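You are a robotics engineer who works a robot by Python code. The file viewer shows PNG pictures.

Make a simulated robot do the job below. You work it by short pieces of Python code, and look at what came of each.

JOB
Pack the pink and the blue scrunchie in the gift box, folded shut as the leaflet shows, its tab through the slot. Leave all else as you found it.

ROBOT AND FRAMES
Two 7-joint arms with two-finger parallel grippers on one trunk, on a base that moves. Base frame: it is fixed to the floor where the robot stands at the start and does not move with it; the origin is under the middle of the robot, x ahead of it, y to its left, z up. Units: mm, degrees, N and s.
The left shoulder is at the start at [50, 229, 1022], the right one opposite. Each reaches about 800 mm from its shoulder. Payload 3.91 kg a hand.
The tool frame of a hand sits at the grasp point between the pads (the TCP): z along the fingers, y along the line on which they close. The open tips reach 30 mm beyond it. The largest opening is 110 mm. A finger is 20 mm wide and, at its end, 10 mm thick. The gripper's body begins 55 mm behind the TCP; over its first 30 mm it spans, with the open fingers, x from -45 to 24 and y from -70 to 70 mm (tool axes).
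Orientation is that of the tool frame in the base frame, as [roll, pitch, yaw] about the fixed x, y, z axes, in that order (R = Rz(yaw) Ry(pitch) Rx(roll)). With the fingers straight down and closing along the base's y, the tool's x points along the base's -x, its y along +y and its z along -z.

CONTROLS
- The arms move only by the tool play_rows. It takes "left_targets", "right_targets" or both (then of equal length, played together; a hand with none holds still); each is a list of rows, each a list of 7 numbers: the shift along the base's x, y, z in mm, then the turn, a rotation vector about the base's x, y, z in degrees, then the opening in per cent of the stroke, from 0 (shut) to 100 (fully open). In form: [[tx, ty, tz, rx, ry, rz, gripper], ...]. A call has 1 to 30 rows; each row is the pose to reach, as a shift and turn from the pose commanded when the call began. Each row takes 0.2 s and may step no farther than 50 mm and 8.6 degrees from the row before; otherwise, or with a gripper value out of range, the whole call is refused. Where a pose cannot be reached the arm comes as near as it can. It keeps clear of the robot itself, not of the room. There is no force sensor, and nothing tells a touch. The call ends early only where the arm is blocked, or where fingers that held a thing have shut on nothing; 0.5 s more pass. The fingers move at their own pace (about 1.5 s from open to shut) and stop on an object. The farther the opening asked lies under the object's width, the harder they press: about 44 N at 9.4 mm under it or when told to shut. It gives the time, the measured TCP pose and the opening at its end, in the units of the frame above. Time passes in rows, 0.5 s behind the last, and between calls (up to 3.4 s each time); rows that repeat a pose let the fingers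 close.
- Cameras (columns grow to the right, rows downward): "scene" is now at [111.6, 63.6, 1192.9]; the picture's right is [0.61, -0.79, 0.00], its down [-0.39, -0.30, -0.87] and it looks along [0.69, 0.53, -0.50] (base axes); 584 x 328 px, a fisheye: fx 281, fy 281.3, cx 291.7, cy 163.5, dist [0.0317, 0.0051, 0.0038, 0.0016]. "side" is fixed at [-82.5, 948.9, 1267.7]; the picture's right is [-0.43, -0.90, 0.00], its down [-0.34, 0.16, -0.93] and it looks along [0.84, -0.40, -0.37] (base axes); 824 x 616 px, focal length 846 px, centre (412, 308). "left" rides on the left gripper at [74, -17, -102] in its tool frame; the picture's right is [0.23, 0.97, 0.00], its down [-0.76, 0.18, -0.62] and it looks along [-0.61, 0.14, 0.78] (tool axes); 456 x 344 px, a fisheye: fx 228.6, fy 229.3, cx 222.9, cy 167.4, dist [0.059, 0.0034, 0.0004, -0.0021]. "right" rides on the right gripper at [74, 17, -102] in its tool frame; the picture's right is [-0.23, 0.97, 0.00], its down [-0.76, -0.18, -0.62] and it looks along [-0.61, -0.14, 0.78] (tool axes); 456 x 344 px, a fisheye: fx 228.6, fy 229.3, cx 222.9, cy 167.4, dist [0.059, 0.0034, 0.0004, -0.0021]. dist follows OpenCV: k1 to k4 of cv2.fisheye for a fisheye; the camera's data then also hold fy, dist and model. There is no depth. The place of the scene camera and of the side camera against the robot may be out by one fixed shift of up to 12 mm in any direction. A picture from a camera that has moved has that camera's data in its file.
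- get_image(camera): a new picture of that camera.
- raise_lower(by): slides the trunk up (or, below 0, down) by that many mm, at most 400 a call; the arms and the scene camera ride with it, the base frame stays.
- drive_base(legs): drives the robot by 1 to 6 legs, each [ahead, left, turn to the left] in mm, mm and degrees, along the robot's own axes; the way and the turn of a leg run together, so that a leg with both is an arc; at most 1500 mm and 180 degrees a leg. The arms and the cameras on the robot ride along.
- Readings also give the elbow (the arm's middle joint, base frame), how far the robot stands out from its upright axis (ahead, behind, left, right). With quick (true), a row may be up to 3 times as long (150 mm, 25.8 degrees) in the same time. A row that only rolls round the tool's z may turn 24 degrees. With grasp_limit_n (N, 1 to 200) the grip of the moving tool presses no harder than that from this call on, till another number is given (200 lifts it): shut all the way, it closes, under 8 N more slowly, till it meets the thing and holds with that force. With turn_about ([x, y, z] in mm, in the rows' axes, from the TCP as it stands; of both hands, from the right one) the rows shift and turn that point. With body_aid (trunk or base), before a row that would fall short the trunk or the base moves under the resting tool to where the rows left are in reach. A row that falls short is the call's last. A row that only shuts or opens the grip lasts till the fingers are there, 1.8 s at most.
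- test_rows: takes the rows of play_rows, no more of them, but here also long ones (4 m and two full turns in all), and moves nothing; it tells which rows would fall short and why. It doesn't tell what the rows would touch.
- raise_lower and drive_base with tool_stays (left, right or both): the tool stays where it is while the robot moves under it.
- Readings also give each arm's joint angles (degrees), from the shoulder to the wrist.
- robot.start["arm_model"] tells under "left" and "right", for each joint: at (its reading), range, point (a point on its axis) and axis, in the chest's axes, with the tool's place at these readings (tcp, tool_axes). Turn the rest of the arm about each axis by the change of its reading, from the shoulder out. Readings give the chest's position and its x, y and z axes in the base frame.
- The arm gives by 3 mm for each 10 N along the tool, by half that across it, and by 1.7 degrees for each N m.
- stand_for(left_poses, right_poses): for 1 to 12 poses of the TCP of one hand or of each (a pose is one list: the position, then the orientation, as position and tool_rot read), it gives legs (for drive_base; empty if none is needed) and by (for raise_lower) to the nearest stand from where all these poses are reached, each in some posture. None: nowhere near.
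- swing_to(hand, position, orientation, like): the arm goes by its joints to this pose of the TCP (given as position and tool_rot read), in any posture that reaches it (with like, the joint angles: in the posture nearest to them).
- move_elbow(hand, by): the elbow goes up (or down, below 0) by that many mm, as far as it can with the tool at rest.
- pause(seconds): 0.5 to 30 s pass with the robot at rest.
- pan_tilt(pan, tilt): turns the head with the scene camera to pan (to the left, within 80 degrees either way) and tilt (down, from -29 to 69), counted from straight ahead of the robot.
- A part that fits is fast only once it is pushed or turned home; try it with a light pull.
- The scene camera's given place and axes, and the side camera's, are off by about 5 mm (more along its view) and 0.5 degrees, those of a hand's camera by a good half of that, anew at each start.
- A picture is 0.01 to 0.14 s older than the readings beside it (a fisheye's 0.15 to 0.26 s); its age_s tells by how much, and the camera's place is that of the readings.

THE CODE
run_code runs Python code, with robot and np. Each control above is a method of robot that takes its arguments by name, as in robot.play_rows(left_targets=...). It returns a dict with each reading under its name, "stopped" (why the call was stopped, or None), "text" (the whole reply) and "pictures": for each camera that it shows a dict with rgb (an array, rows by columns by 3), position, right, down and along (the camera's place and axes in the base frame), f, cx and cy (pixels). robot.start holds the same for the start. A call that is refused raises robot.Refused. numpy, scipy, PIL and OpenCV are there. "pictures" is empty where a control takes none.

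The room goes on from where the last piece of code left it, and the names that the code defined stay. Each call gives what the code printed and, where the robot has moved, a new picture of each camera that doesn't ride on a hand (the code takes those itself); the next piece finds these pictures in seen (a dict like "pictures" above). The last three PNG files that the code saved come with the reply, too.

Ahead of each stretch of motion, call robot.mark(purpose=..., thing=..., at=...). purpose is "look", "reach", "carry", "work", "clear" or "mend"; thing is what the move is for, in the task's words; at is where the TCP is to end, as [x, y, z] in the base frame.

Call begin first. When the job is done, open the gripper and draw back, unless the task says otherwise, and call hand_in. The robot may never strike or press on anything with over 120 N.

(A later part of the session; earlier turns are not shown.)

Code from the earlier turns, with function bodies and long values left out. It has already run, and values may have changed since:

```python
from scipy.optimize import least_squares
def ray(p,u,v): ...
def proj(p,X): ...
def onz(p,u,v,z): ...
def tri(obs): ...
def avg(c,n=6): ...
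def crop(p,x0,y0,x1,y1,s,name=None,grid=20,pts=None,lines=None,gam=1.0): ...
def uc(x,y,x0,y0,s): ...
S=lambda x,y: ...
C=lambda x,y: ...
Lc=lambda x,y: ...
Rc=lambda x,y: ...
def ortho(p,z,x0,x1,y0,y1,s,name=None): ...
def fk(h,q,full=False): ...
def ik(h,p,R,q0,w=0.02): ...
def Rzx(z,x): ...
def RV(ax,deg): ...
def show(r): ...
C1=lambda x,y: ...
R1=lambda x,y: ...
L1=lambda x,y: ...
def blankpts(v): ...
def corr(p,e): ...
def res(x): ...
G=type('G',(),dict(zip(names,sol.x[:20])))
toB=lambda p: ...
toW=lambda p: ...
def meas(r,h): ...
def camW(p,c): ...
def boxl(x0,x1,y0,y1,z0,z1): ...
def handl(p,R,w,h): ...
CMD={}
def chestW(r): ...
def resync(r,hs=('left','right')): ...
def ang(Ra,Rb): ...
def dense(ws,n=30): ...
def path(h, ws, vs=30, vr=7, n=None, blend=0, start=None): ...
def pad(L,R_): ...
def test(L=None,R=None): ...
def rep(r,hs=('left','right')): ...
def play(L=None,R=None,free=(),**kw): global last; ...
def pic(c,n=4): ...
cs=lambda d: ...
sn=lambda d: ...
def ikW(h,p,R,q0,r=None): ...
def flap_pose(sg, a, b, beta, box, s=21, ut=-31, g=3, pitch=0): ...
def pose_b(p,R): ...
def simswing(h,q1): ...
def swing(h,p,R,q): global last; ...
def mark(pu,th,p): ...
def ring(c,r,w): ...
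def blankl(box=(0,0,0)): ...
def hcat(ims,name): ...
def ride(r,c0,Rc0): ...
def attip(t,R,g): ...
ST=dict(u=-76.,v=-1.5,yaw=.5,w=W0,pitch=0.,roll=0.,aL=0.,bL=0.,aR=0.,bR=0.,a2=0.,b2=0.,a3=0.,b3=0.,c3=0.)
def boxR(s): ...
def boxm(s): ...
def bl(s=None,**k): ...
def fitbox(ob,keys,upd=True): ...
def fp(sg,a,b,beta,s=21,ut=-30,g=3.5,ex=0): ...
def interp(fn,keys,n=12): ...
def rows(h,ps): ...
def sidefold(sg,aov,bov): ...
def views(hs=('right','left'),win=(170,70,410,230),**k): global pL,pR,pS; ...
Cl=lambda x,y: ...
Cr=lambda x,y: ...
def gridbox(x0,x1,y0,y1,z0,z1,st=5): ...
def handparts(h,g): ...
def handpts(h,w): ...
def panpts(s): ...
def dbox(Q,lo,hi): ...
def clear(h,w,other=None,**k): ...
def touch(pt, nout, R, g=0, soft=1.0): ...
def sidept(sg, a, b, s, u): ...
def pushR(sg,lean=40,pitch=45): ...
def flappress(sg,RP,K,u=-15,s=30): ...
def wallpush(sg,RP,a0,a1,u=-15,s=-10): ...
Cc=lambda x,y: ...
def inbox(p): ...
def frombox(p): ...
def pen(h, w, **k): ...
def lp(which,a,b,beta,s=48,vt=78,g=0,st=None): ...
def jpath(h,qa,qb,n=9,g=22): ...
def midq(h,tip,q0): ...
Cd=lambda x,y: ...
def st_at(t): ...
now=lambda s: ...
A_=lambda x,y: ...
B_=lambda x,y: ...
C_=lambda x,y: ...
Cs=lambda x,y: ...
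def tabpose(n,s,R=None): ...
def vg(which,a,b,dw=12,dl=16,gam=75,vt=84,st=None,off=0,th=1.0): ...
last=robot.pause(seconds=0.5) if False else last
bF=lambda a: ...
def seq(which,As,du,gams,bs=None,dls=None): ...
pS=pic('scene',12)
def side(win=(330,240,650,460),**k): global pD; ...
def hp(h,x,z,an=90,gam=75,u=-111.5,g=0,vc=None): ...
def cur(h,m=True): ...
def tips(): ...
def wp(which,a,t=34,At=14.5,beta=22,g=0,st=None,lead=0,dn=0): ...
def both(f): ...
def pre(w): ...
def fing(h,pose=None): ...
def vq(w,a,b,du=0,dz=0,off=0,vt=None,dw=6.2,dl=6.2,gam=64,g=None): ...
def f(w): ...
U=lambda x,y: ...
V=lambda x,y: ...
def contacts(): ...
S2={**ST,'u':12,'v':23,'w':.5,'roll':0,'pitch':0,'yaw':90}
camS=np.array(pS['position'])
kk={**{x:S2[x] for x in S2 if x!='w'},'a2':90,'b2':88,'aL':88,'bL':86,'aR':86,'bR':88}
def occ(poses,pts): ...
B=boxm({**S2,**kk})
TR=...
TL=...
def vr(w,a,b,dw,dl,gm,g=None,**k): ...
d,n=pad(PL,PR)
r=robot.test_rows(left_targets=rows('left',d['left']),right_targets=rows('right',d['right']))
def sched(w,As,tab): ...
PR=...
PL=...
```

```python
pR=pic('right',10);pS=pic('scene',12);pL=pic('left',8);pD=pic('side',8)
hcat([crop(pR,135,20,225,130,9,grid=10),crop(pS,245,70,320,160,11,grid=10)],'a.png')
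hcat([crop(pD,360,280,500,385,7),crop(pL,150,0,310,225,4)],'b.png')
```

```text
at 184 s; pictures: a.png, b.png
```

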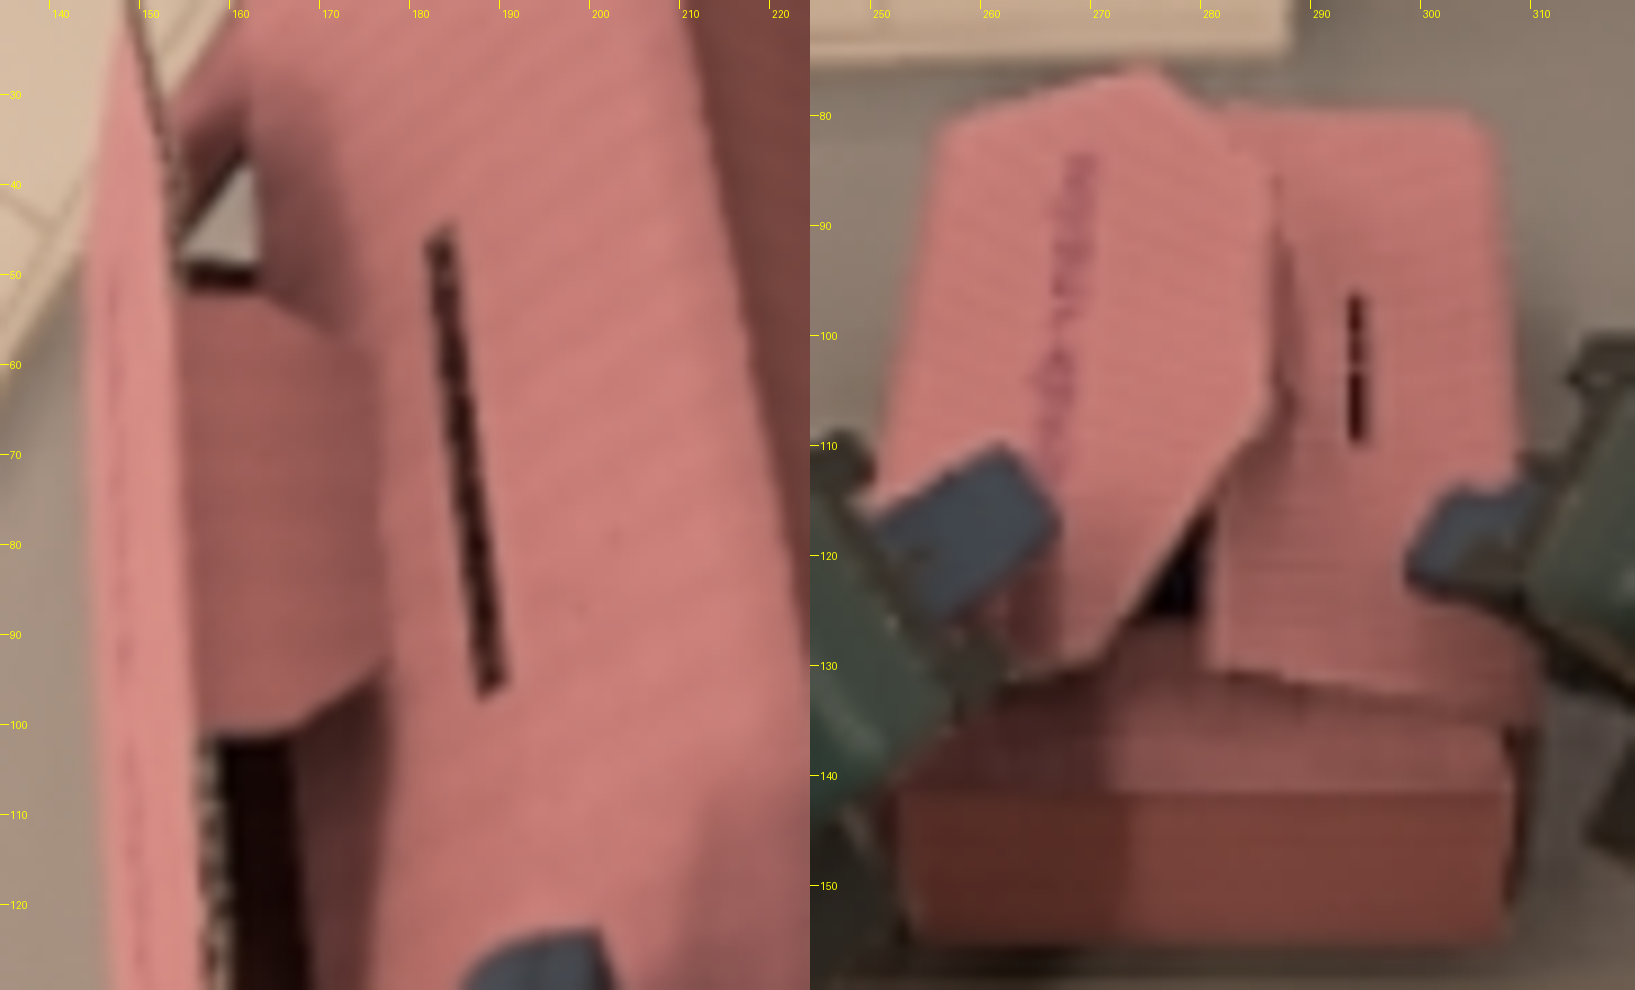

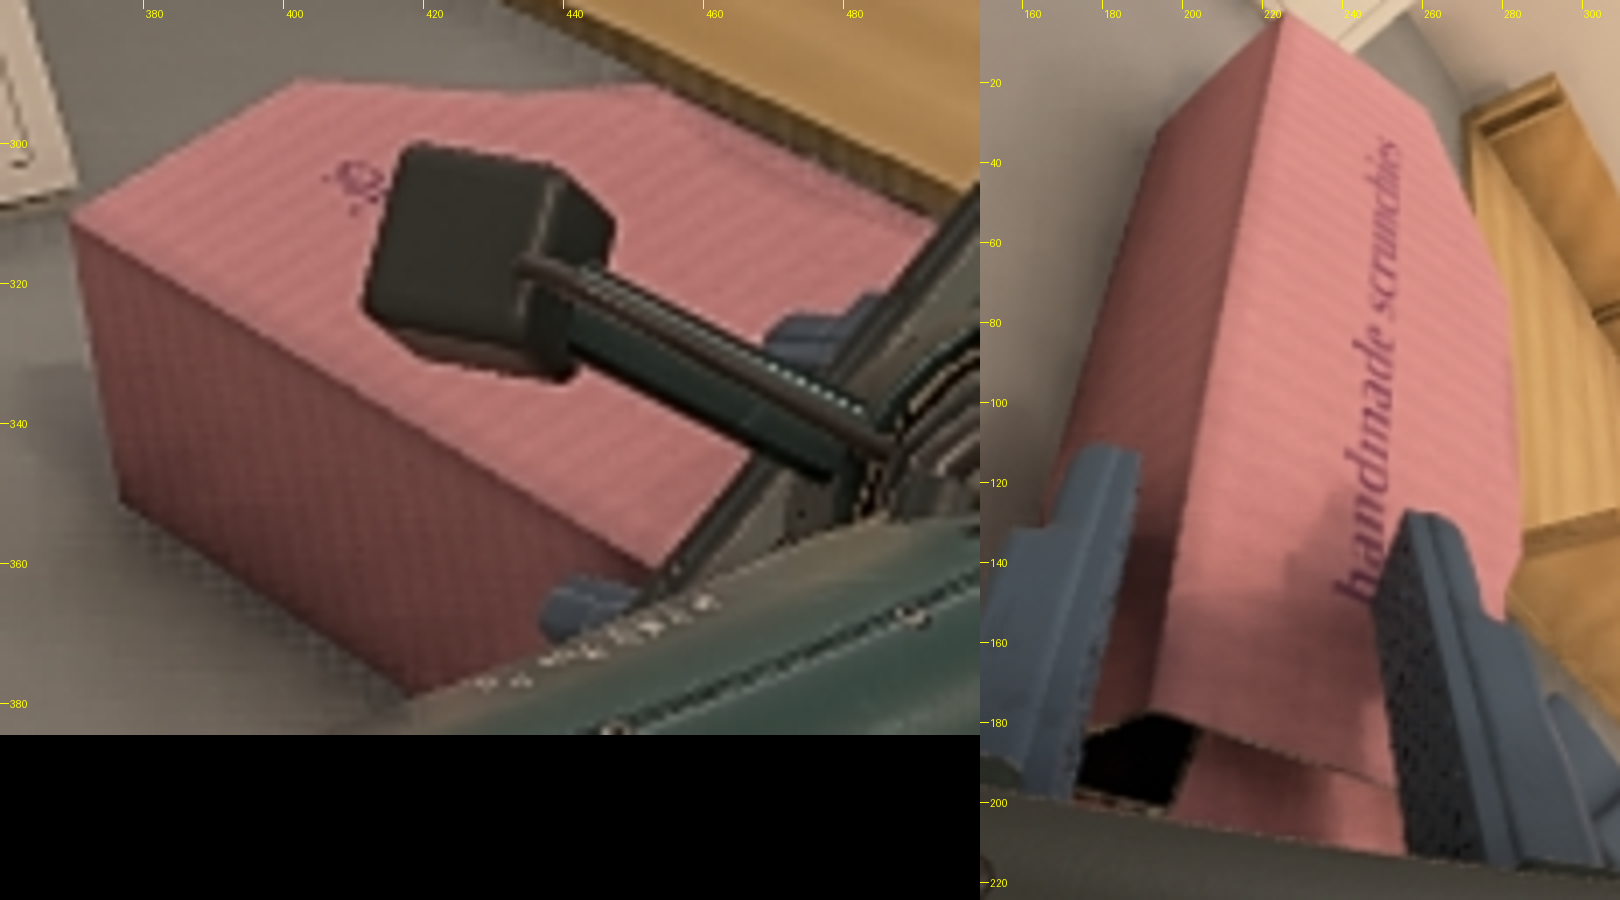

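```python
def boxo(s,th=1.3):
    # outer-face points
    B=boxm(s);R=boxR(s);n2=lambda d:R@np.array([-sn(d),0,-cs(d)]);n3=lambda d:R@np.array([sn(d),0,-cs(d)])
    p2=s['a2']+s['b2'];p3=s['a3']+s['b3'];p4=p3+s['c3']
    for n in 'LR':
        B['slot'+n]+=th*n2(p2);B['f2'+n]+=th*n2(p2);B['c2'+n]+=th*.7*(n2(p2)+n2(s['a2']))
        B['f3'+n]+=th*n3(p3);B['g3'+n]+=th*n3(p3);B['c3'+n]+=th*.7*(n3(p3)+n3(s['a3']));B['tab'+n]+=th*.7*(n3(p3)+n3(p4));B['tip'+n]+=th*n3(p4)
    return B
def fit2(ob,keys,prior={},lines=(),upd=True):
    n=len(keys)
    def f(x):
        s={**ST,**dict(zip(keys,x))};B=boxo(s);off={id(pR):x[n:n+2],id(pL):x[n+2:n+4]};r=[]
        for p,k,uv in ob:
            d=proj(p,B[k])[0]+off.get(id(p),0)-np.array(uv,float);r+=list(np.nan_to_num(d)*(2 if p is pS else 1))
        for p,k1,k2,uv in lines:
            Q=proj(p,np.linspace(B[k1],B[k2],40))+off.get(id(p),0);i=min(np.linalg.norm(Q-uv,axis=1).argmin(),38);t=Q[i+1]-Q[i];t/=np.linalg.norm(t);d=np.array(uv)-Q[i]
            r.append((t[0]*d[1]-t[1]*d[0])*(2 if p is pS else 1))
        r+=[(s[k]-m)/sd*.7 for k,(m,sd) in prior.items()]+list(x[n:]/8)
        return np.array(r)
    r=least_squares(f,[ST[k] for k in keys]+[0]*4);d=dict(zip(keys,r.x.tolist()));print({k:round(v,1) for k,v in d.items()},r.x[n:].round(1),'res',r.fun.round(1).tolist())
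    if upd: ST.update(d)
def tabrel(s=None):
    s=s or ST;B=boxm(s);R=boxR(s);p2=s['a2']+s['b2'];p4=s['a3']+s['b3']+s['c3']
    t=(B['tipL']+B['tipR'])/2+.7*R@np.array([sn(p4),0,-cs(p4)]);d=R.T@(t-(B['slotL']+B['slotR'])/2)
    return round(float(d@[-cs(p2),0,sn(p2)]),1),round(float(d@[-sn(p2),0,-cs(p2)]-1.4),1)
A_=lambda x,y:uc(x,y,135,20,9);V=lambda x,y:uc(x-810,y,245,70,11);U=lambda x,y:uc(x,y,360,280,7);L_=lambda x,y:uc(x-980,y,150,0,4)
ob=[(pR,k,A_(*xy)) for k,xy in dict(slotR=(438,229),slotL=(494,693),tabR=(180,292),tabL=(200,738),tipR=(372,350),tipL=(395,657)).items()]
ob+=[(pS,k,V(*xy)) for k,xy in dict(slotR=(1355,291),slotL=(1357,445),f2L=(1207,668),f3R=(1148,62),c3R=(940,125),c2R=(1485,115),f3L=(1095,660),baseFL=(1497,945),baseBL=(915,945)).items()]
ob+=[(pD,k,U(*xy)) for k,xy in dict(c3R=(70,218),baseBR=(124,497),f3R=(297,80)).items()]
ob+=[(pL,k,L_(*xy)) for k,xy in dict(c3R=(1285,12),baseBR=(1160,132),c3L=(1150,711)).items()]
ln=[(pR,'f2L','f2R',A_(255,180)),(pR,'f2L','f2R',A_(300,800)),(pR,'f2L','f2R',A_(315,985)),(pR,'c2L','c2R',A_(685,10)),(pR,'c2L','c2R',A_(805,620)),(pS,'tipL','tipR',V(1297,330)),(pS,'tabL','tabR',V(1272,300))]
ST['b3']=87
fit2(ob,['u','v','w','yaw','pitch','a2','b2','a3','b3','c3'],dict(w=(.5,.5),pitch=(0,.5)),ln)
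print('tab behind slot, above lid',tabrel());contacts()
```

```text
{'u': 10.3, 'v': 26.4, 'w': 1.0, 'yaw': 90.5, 'pitch': -0.4, 'a2': 86.6, 'b2': 84.5, 'a3': 80.8, 'b3': 80.7, 'c3': 93.2} [ 1.6  1.8 -1.5  3. ] res [0.7, -0.6, 0.8, 0.0, -0.6, -0.7, -0.1, -0.5, -0.1, 0.7, 0.8, 0.6, 0.2, 0.1, 0.4, -0.5, -0.7, -1.5, -0.2, 0.3, -1.1, 0.9, 0.7, 1.8, 0.6, -0.7, 0.2, 0.5, -0.2, 0.5, -0.6, 0.5, -0.5, 0.6, 0.4, -0.6, 0.1, -0.3, 0.1, 0.4, -0.2, -0.2, -0.0, -0.1, -0.5, 0.9, 1.2, -0.9, -0.3, 0.7, -0.5, 0.2, 0.2, -0.2, 0.4]
tab behind slot, above lid (11.9, 0.3)
left meas dw 14.6 gap 0.9 | dl 35.6 gap 0.9 | vbox 70.7
left cmd dw 14.3 gap 1.6 | dl 34.8 gap 1.6 | vbox 69.7
right meas dw 14.5 gap 2.4 | dl 16.4 gap -1.6 | vbox 70.1
right cmd dw 13.8 gap 1.5 | dl 17.4 gap -0.9 | vbox 70.8
at 184 s; pictures: none, as the robot has not moved
```

```python
from scipy.optimize import brentq
def vz(w,a,b,dw,gw,gl,gam,vt,st,g=None):
    h='left' if w==3 else 'right';gc=CMD[h][2] if g is None else g;gr=last[h+'_width'] if g is None else g
    sg=-1 if w==2 else 1;e=lambda d:np.array([cs(d),sn(d)]);c=np.array([G.a,0])+G.h*e(a)
    Pw=c-dw*e(a)+gw*e(a-90);F=lambda dl:c+dl*e(a+b)+gl*e(a+b-90)
    Pl=F(brentq(lambda dl:np.linalg.norm(F(dl)-Pw)-gr,0,100))
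    y=(Pl-Pw)/gr;o2=np.array([y[1],-y[0]]);m=(Pw+Pl)/2
    o=np.array([sg*o2[0],0,o2[1]]);A=np.array([0,-1.,0]);R=Rzx(sn(gam)*A-cs(gam)*o,cs(gam)*A+sn(gam)*o)
    p=np.array([sg*m[0],vt,m[1]])-30*R[:,2]+9.5*R[:,0];Rb=boxR(st)
    return [Rb@p+[st['u'],st['v'],st['w']],Rb@R,gc]
S3=dict(ST)
for a3 in(86,87,88,89):
    for b3 in(76,78,80): print(a3,b3,tabrel({**S3,'a2':89.5,'b2':89,'a3':a3,'b3':b3,'c3':91}),end='; ')
    print()
ts=[.12,.35,.6,.82,.95,1]
PR=[vz(2,86.6+2.9*min(1,t*1.6),84.5+4*min(1,t*1.6),13.8,1.5,-.9,48,70.8,S3) for t in ts]
PL=[vz(3,80.8+6.4*t,80.7-3.2*min(1,t*1.3),14.3,1.6,1.6,62,69.7,S3) for t in ts]
print([x[0]-CMD['left'][0] for x in PL],[x[0]-CMD['right'][0] for x in PR],ang(PL[0][1],CMD['left'][1]),ang(PR[0][1],CMD['right'][1]))
mark('work','gift box tab',PL[-1][0])
play(L=PL,R=PR)
ST.update(a2=89.5,b2=88.5,a3=87.2,b3=79,c3=91)
def zoom():
    global pR,pS,pL,pD
    pR=pic('right',10);pS=pic('scene',12);pL=pic('left',8);pD=pic('side',8)
    hcat([crop(pR,135,20,225,130,9,grid=10),crop(pS,245,70,320,160,11,grid=10)],'a.png')
    hcat([crop(pD,360,280,500,385,7),crop(pL,150,0,310,225,4)],'b.png')
zoom()
```

```text
86 76 (2.7, 5.9); 86 78 (2.4, 3.0); 86 80 (2.2, 0.1); 
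87 76 (1.5, 4.5); 87 78 (1.3, 1.6); 87 80 (1.1, -1.3); 
88 76 (0.4, 3.1); 88 78 (0.2, 0.3); 88 80 (0.1, -2.6); 
89 76 (-0.7, 1.7); 89 78 (-0.8, -1.1); 89 80 (-0.9, -4.0); 
[array([-0. , -1. ,  0.1]), array([-0. , -2.4,  0.3]), array([ 0. , -3.9,  0.4]), array([ 0. , -5.3,  0.5]), array([ 0. , -6.4,  0.5]), array([ 0. , -6.8,  0.5])] [array([0.1, 0.8, 0.2]), array([0.1, 2.8, 0.6]), array([0.1, 4.9, 0.9]), array([0.1, 5.2, 1. ]), array([0.1, 5.2, 1. ]), array([0.1, 5.2, 1. ])] 0.7070993198298665 1.3014236456939625
  left at [-82.   80.7  73.6] err [-0.  -0.   0.2] rot err [-0.1 -0.   0.2] w 41.7 q [ 67.  42. -90. 120.   1. -62. -57.]
  right at [-74.9 -38.4  70.1] err [ 0.9 -0.6 -1.7] rot err [-0.1 -0.  -0. ] w 23.8 q [ 106.   27. -128.  113.   18.  -44.  -31.]
  t 184.9 chest [110.9, 390.1, 1093.5] stopped None
at 185 s; pictures: scene, side, a.png, b.png
```

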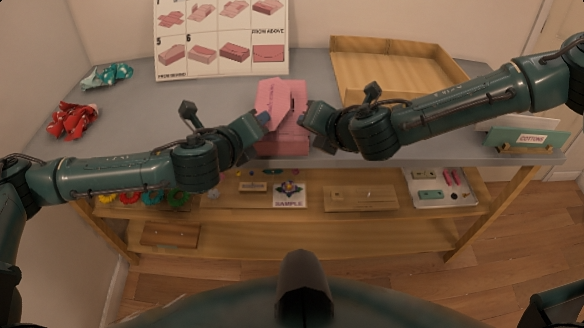

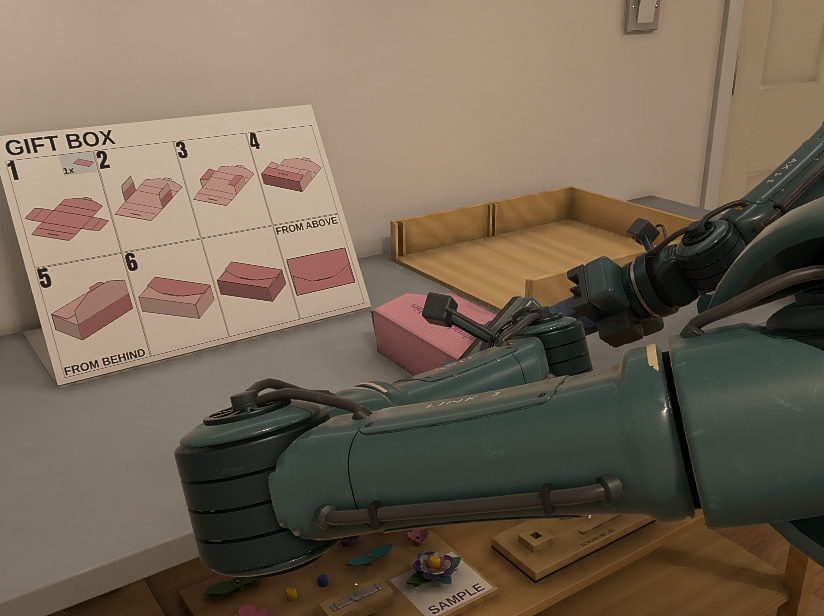

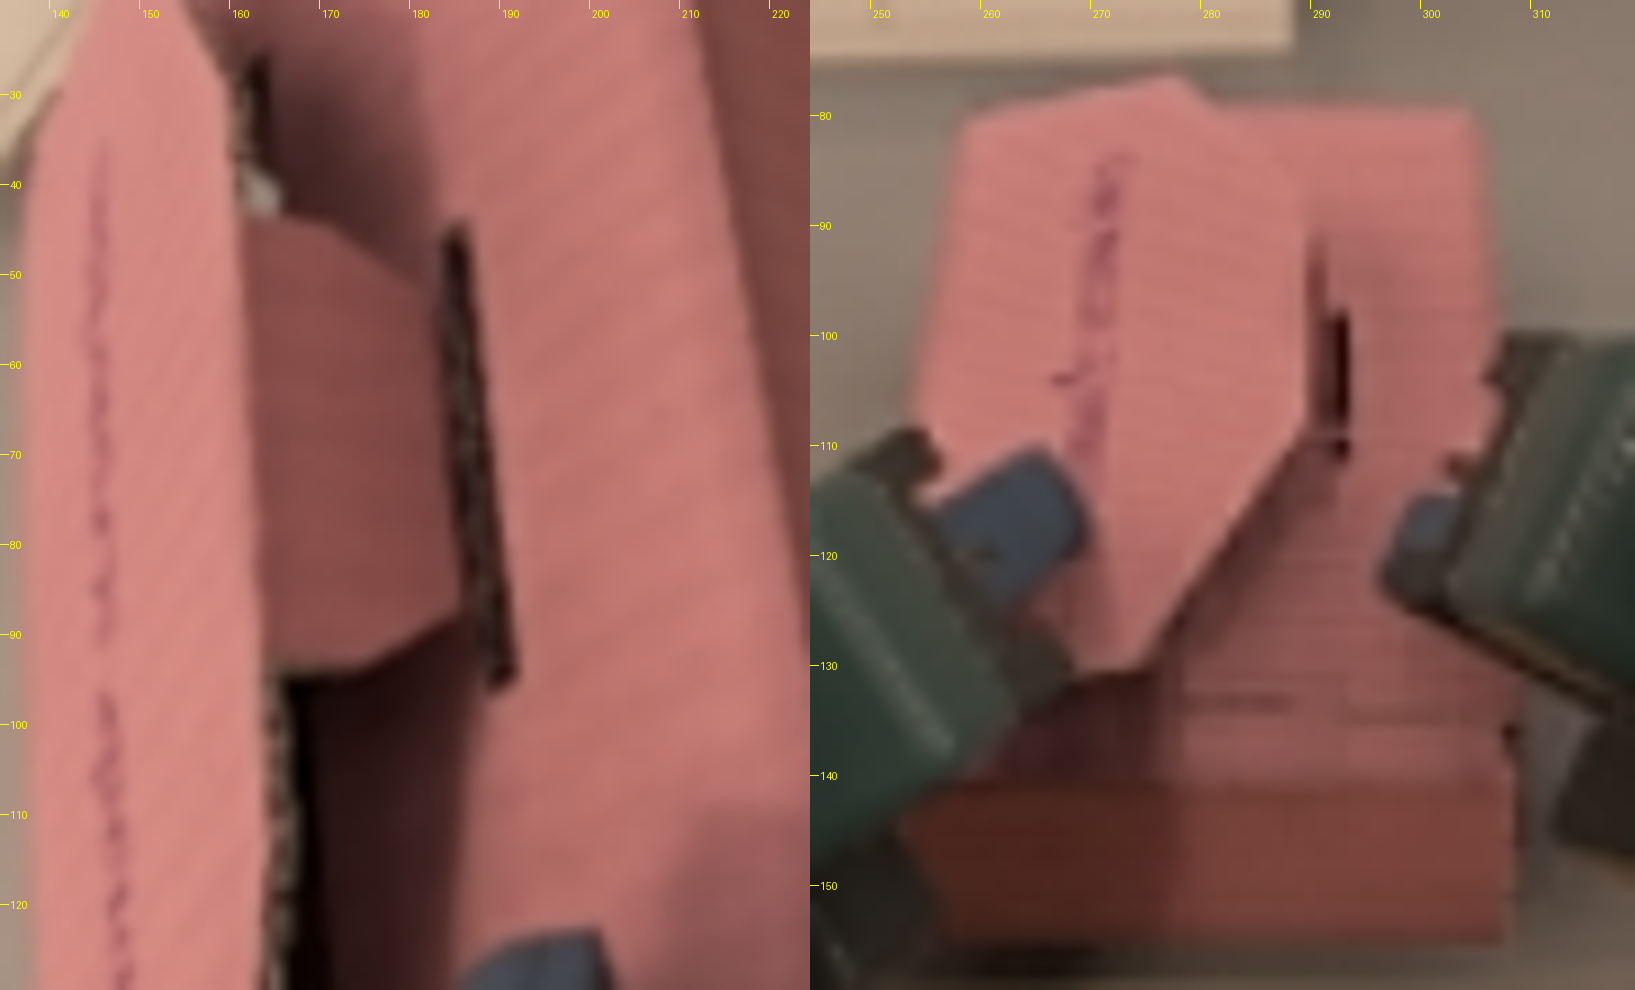

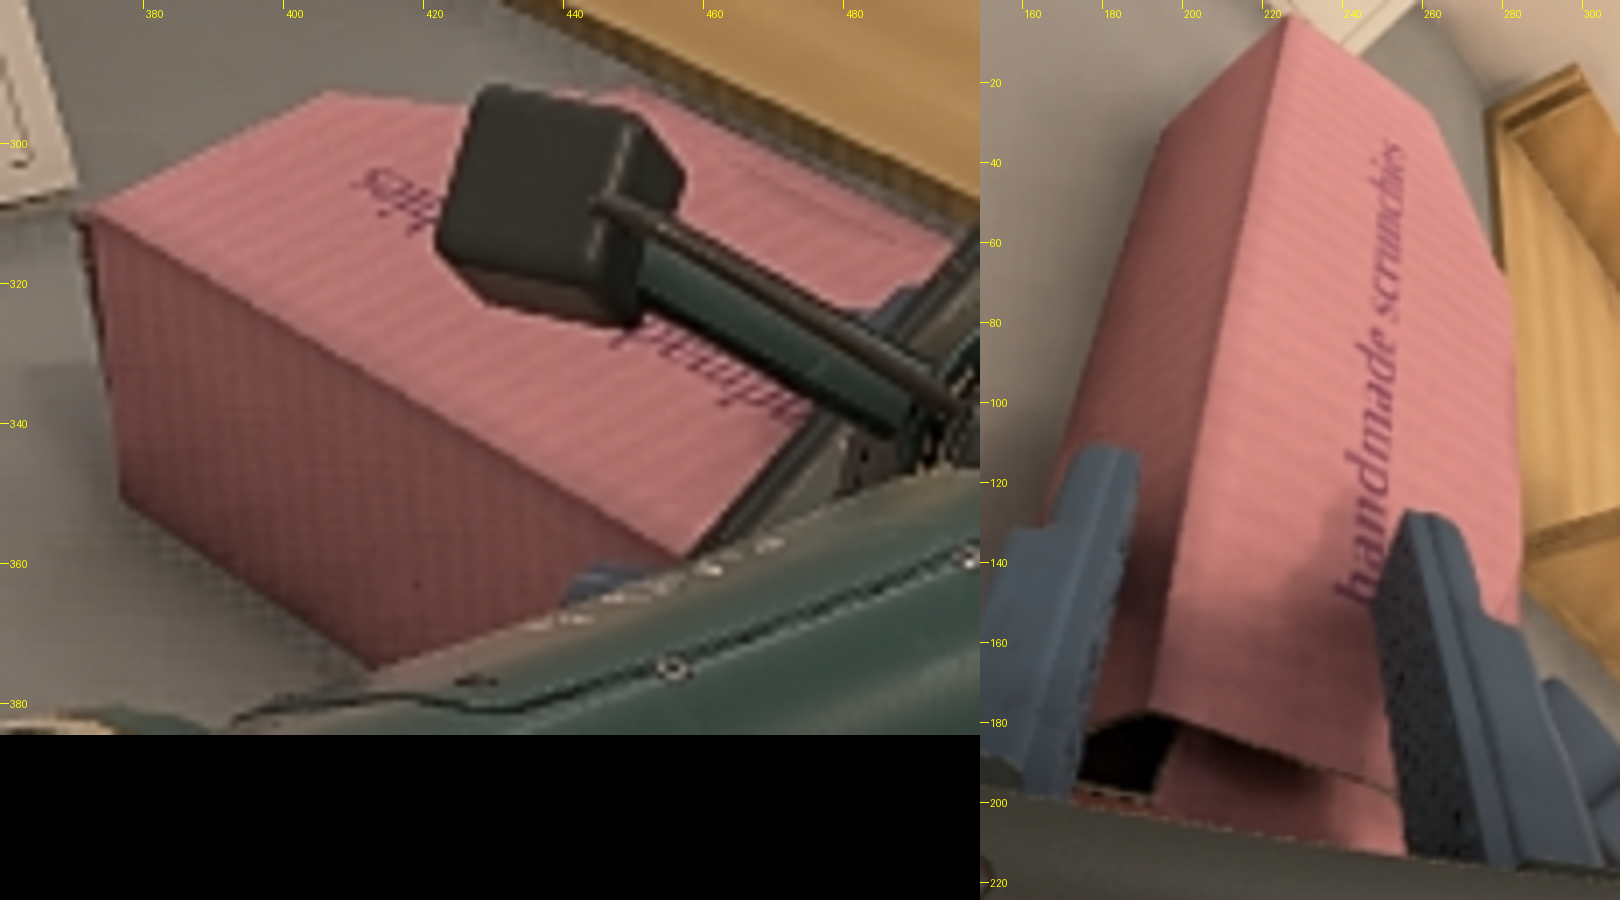

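```python
ob=[(pR,k,A_(*xy)) for k,xy in dict(slotR=(453,224),slotL=(503,686),tabR=(240,208),tabL=(264,672),tipR=(430,292),tipL=(461,612)).items()]
ob+=[(pS,k,V(*xy)) for k,xy in dict(slotR=(1341,308),slotL=(1343,463),f2L=(1180,703),f3R=(1178,73),c3R=(962,122),c2R=(1473,106),f3L=(1140,668),baseFL=(1502,943),baseBL=(915,943)).items()]
ob+=[(pD,k,U(*xy)) for k,xy in dict(c3R=(92,208),baseBR=(124,495),f3R=(330,92)).items()]
ob+=[(pL,k,L_(*xy)) for k,xy in dict(c3R=(1290,12),baseBR=(1163,130),c3L=(1149,711)).items()]
ln=[(pR,'f2L','f2R',A_(270,90)),(pR,'f2L','f2R',A_(322,800)),(pR,'f2L','f2R',A_(335,985)),(pR,'c2L','c2R',A_(692,10)),(pR,'c2L','c2R',A_(805,620)),(pS,'tipL','tipR',V(1333,370)),(pS,'tabL','tabR',V(1307,300))]
fit2(ob,['u','v','w','yaw','pitch','a2','b2','a3','b3','c3'],dict(w=(.7,.5),pitch=(0,.5)),ln)
print('tab behind slot, above lid',tabrel());contacts()
im=pS['rgb'].astype(float)[:,:,0]
for y in(92,95,97,99,102,105,108,110,111):print(y,im[y,286:298].round().astype(int))
hcat([crop(pR,170,35,205,105,14,grid=5,gam=.6),crop(pS,280,85,302,118,28,grid=2)],'a.png')
```

```text
{'u': 10.0, 'v': 25.8, 'w': 1.3, 'yaw': 90.6, 'pitch': -0.3, 'a2': 89.4, 'b2': 90.8, 'a3': 85.7, 'b3': 79.9, 'c3': 91.4} [ 1.2  1.5 -1.   2.5] res [0.3, -0.4, 0.8, 1.0, -0.3, -0.8, 0.0, -0.8, 0.4, 0.5, 0.7, 0.0, 0.1, -0.0, 0.1, -0.7, 1.1, -1.1, -0.6, -0.1, -1.1, 0.6, 0.8, 2.8, -0.8, -0.3, -0.1, 0.5, 0.3, 0.6, 0.0, 0.5, -0.0, 0.8, 0.0, -1.3, 0.1, 0.2, -0.4, 0.4, 0.3, -0.6, -0.2, 0.1, -0.4, 1.2, 1.4, 0.1, -0.4, 0.8, -0.4, 0.1, 0.2, -0.1, 0.3]
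tab behind slot, above lid (2.6, 1.7)
left meas dw 14.2 gap 1.1 | dl 35.1 gap 2.0 | vbox 69.4
left cmd dw 14.4 gap 1.0 | dl 35.1 gap 1.8 | vbox 69.4
right meas dw 15.9 gap 1.6 | dl 18.1 gap -2.3 | vbox 69.7
right cmd dw 14.1 gap 0.9 | dl 18.8 gap -0.5 | vbox 70.6
92 [193 193 193 190 156 149 167 171 172 171 172 175]
95 [194 193 188 182 129 124 161 161 163 163 162 163]
97 [194 192 188 181 131 122 148 152 167 167 164 165]
99 [196 193 187 182 136  99  78  59 152 167 164 162]
102 [196 197 194 190 136  99  77  44 137 160 163 162]
105 [196 196 196 189 127  89  75  45 138 163 165 165]
108 [194 194 196 174 124  92  83  82 142 160 164 164]
110 [194 186 161 112 100  93  74  54 133 157 162 163]
111 [188 163 106 102 106 100  85  79 135 157 164 166]
at 185 s; pictures: a.png
```

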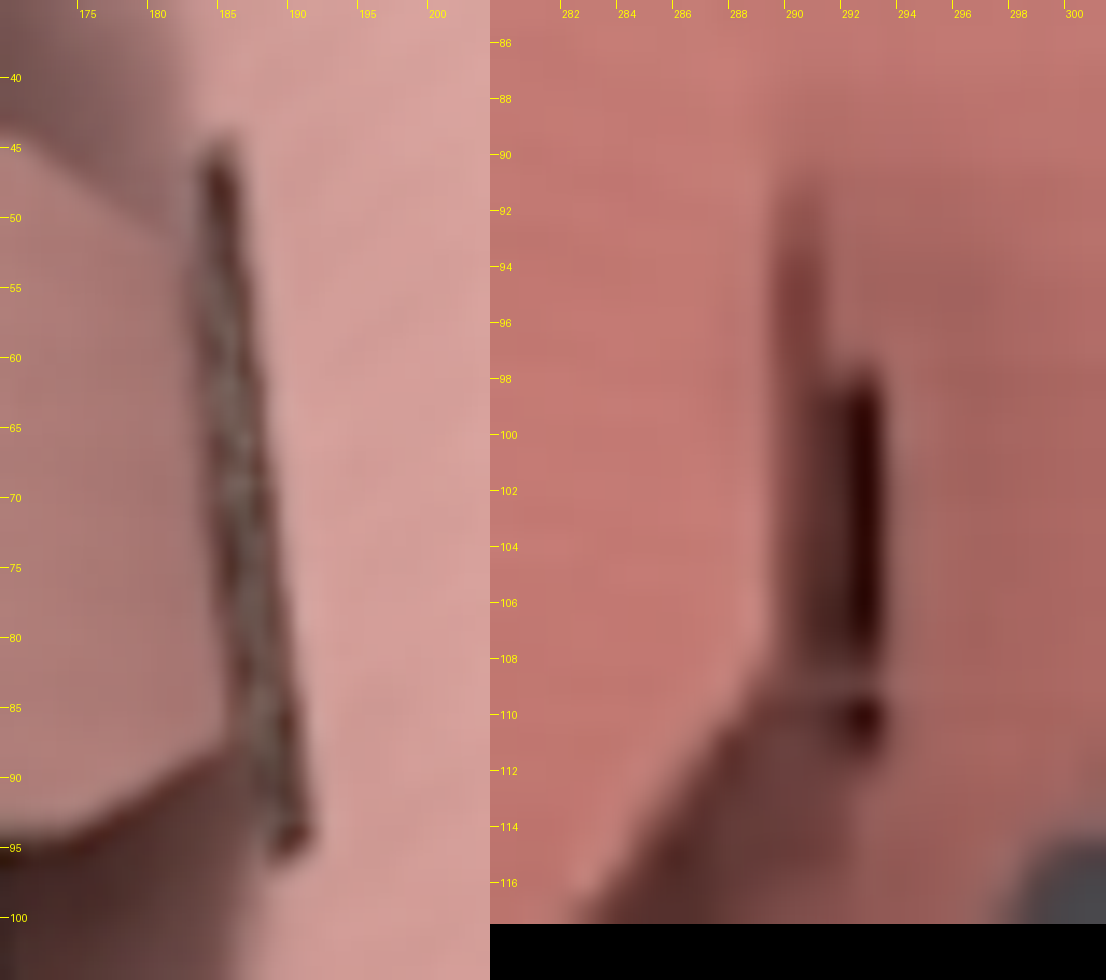

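```python
S3=dict(ST)
PL=[vz(3,a,b,14.4,1.0,gl,62,69.4,S3) for a,b,gl in[(86.7,79.3,1.8),(87.6,79.3,1.8),(88.0,80.3,1.4),(88.1,81,1.2)]]
print([x[0]-CMD['left'][0] for x in PL])
mark('work','gift box tab',PL[-1][0])
play(L=PL)
ST.update(a3=88.1,b3=81)
zoom()
```

```text
[array([ 0., -1., -0.]), array([ 0. , -2.1, -0. ]), array([ 0.1, -3.4, -0.2]), array([ 0.1, -4. , -0.3])]
  left at [-82.9  76.3  74.1] err [-1.  -0.4  0.9] rot err [0.3 0.  0.1] w 41.5 q [ 69.  40. -91. 119.   2. -65. -61.]
  right at [-75.  -38.5  70. ] err [ 0.8 -0.7 -1.8] rot err [-0.1 -0.  -0.1] w 23.8 q [ 106.   27. -128.  113.   18.  -44.  -31.]
  t 185.9 chest [110.9, 390.1, 1093.5] stopped None
at 186 s; pictures: scene, side, a.png, b.png
```

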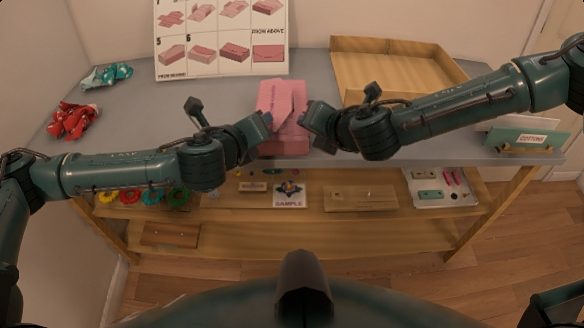

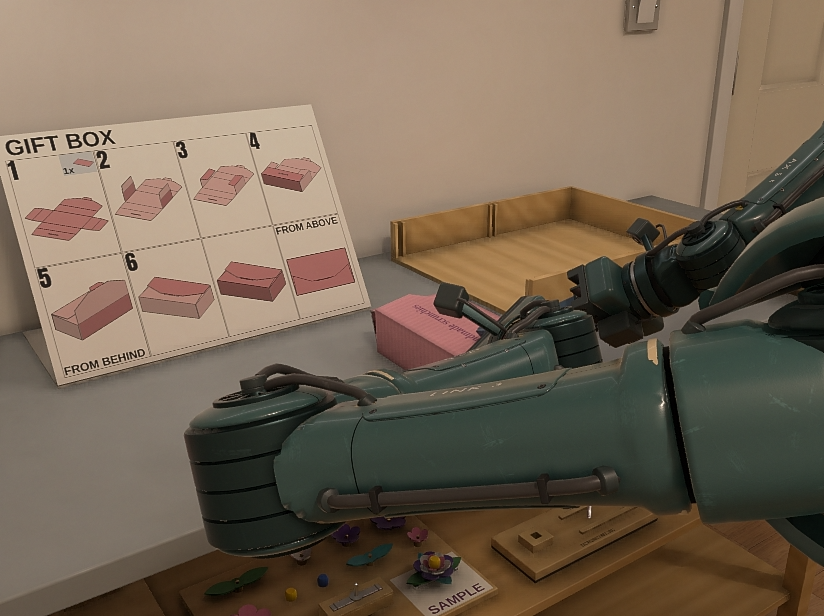

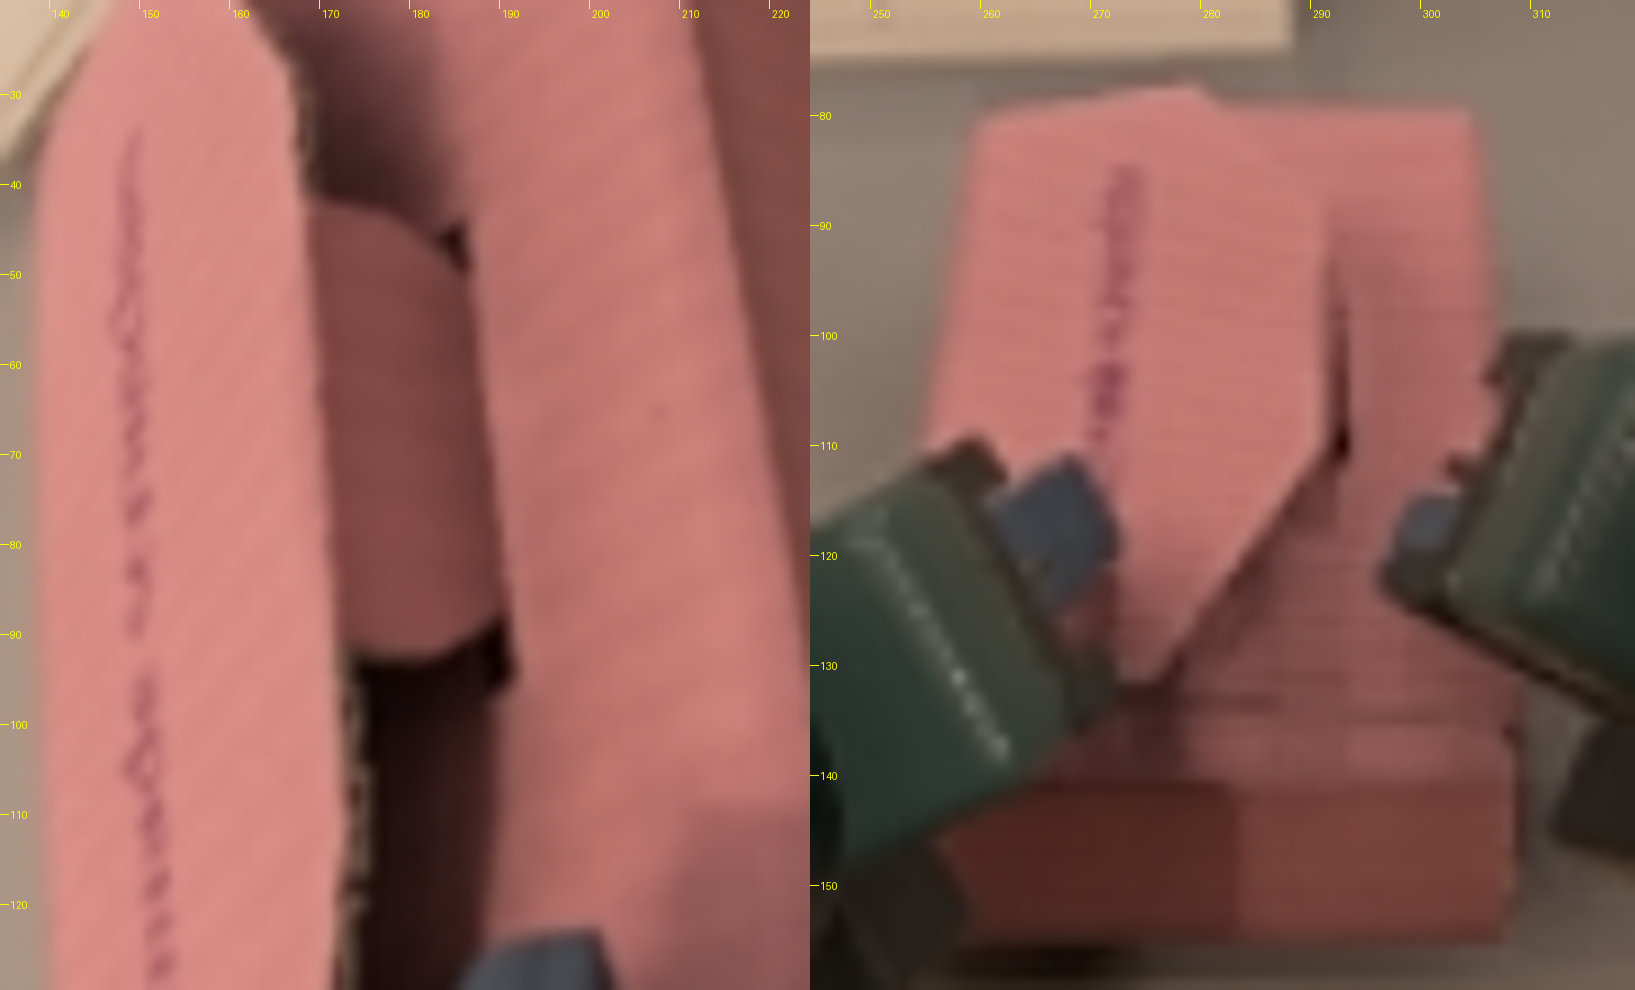

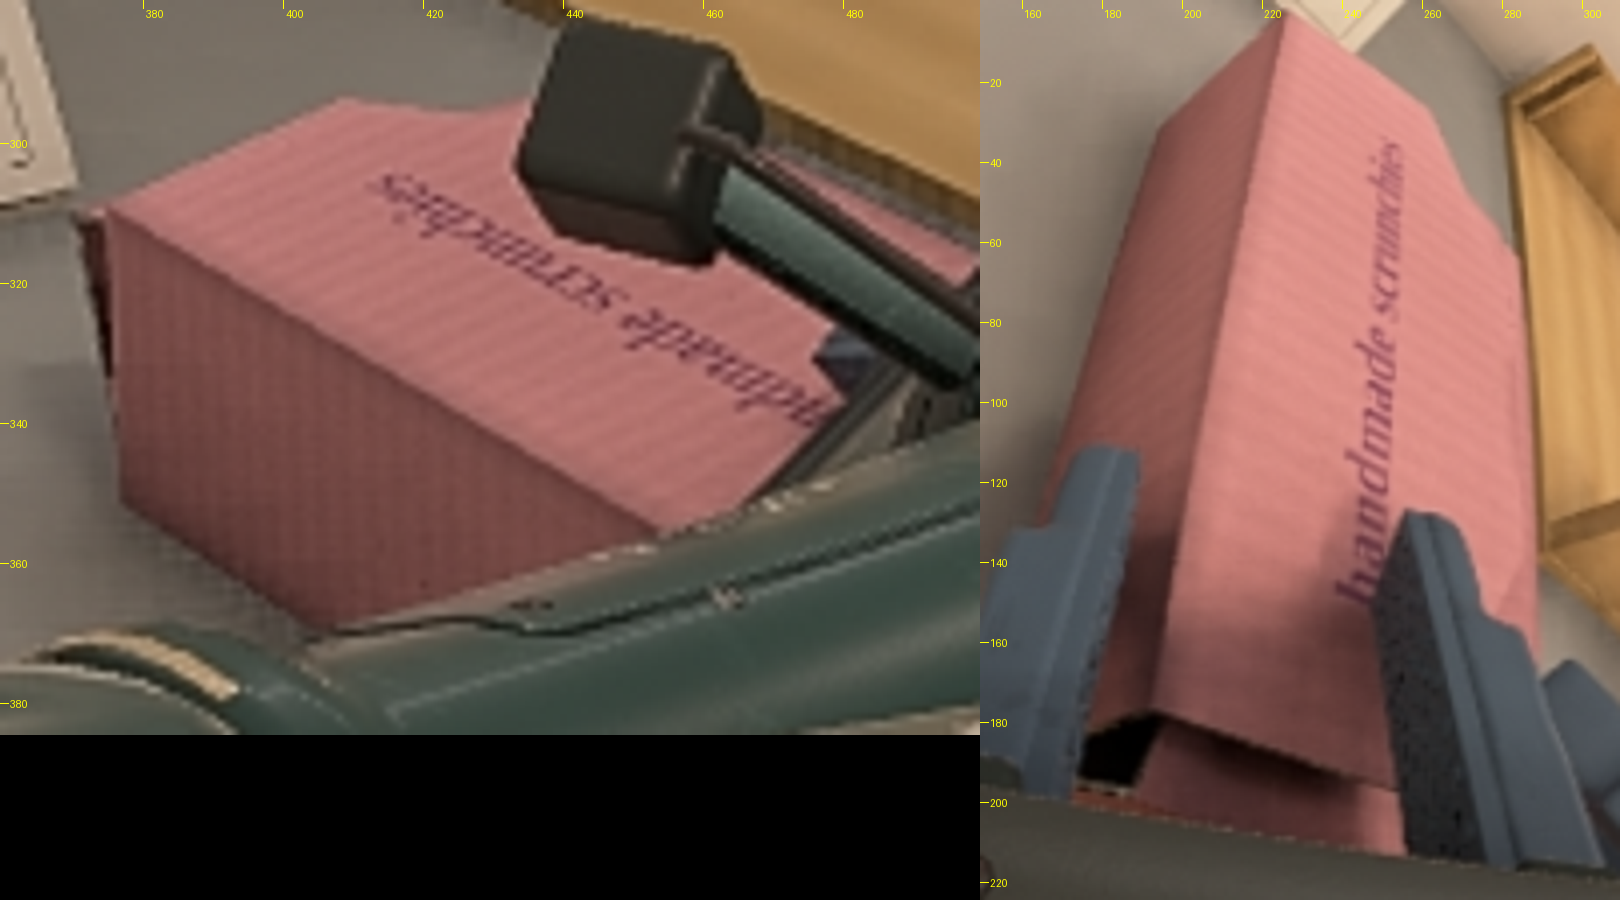

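```python
PL=[vz(3,a,b,14.4,1.0,gl,62,69.4,S3) for a,b,gl in[(88.2,83,1.1),(88.5,86,.9),(88.7,89,.7),(88.9,91.5,.5),(89,93,.4)]]
print([x[0]-CMD['left'][0] for x in PL],clear('left',PL[-1]))
r=robot.test_rows(left_targets=rows('left',PL));assert 'every row is in reach' in r['text'],r['text']
mark('work','gift box tab',PL[-1][0])
play(L=PL)
ST.update(a3=89,b3=92)
zoom()
```

```text
[array([ 0. , -1. , -0.3]), array([ 0. , -3. , -0.7]), array([ 0.1, -4.9, -1.2]), array([ 0.1, -6.5, -1.8]), array([ 0.1, -7.4, -2.2])] fing-l3 0; body-l3 50; wrist-l3 103; cam-l3 127; table 39; tray 202; leaflet 293; hands 20
  left at [-82.1  69.1  72.3] err [-0.2 -0.2  1.3] rot err [-0.2 -0.1 -0.1] w 41.3 q [ 73.  35. -94. 118.   7. -73. -71.]
  right at [-75.  -38.5  69.9] err [ 0.8 -0.7 -1.9] rot err [-0.1 -0.  -0.1] w 23.8 q [ 106.   27. -128.  113.   18.  -44.  -31.]
  t 187.2 chest [110.9, 390.1, 1093.5] stopped None
at 187 s; pictures: scene, side, a.png, b.png
```

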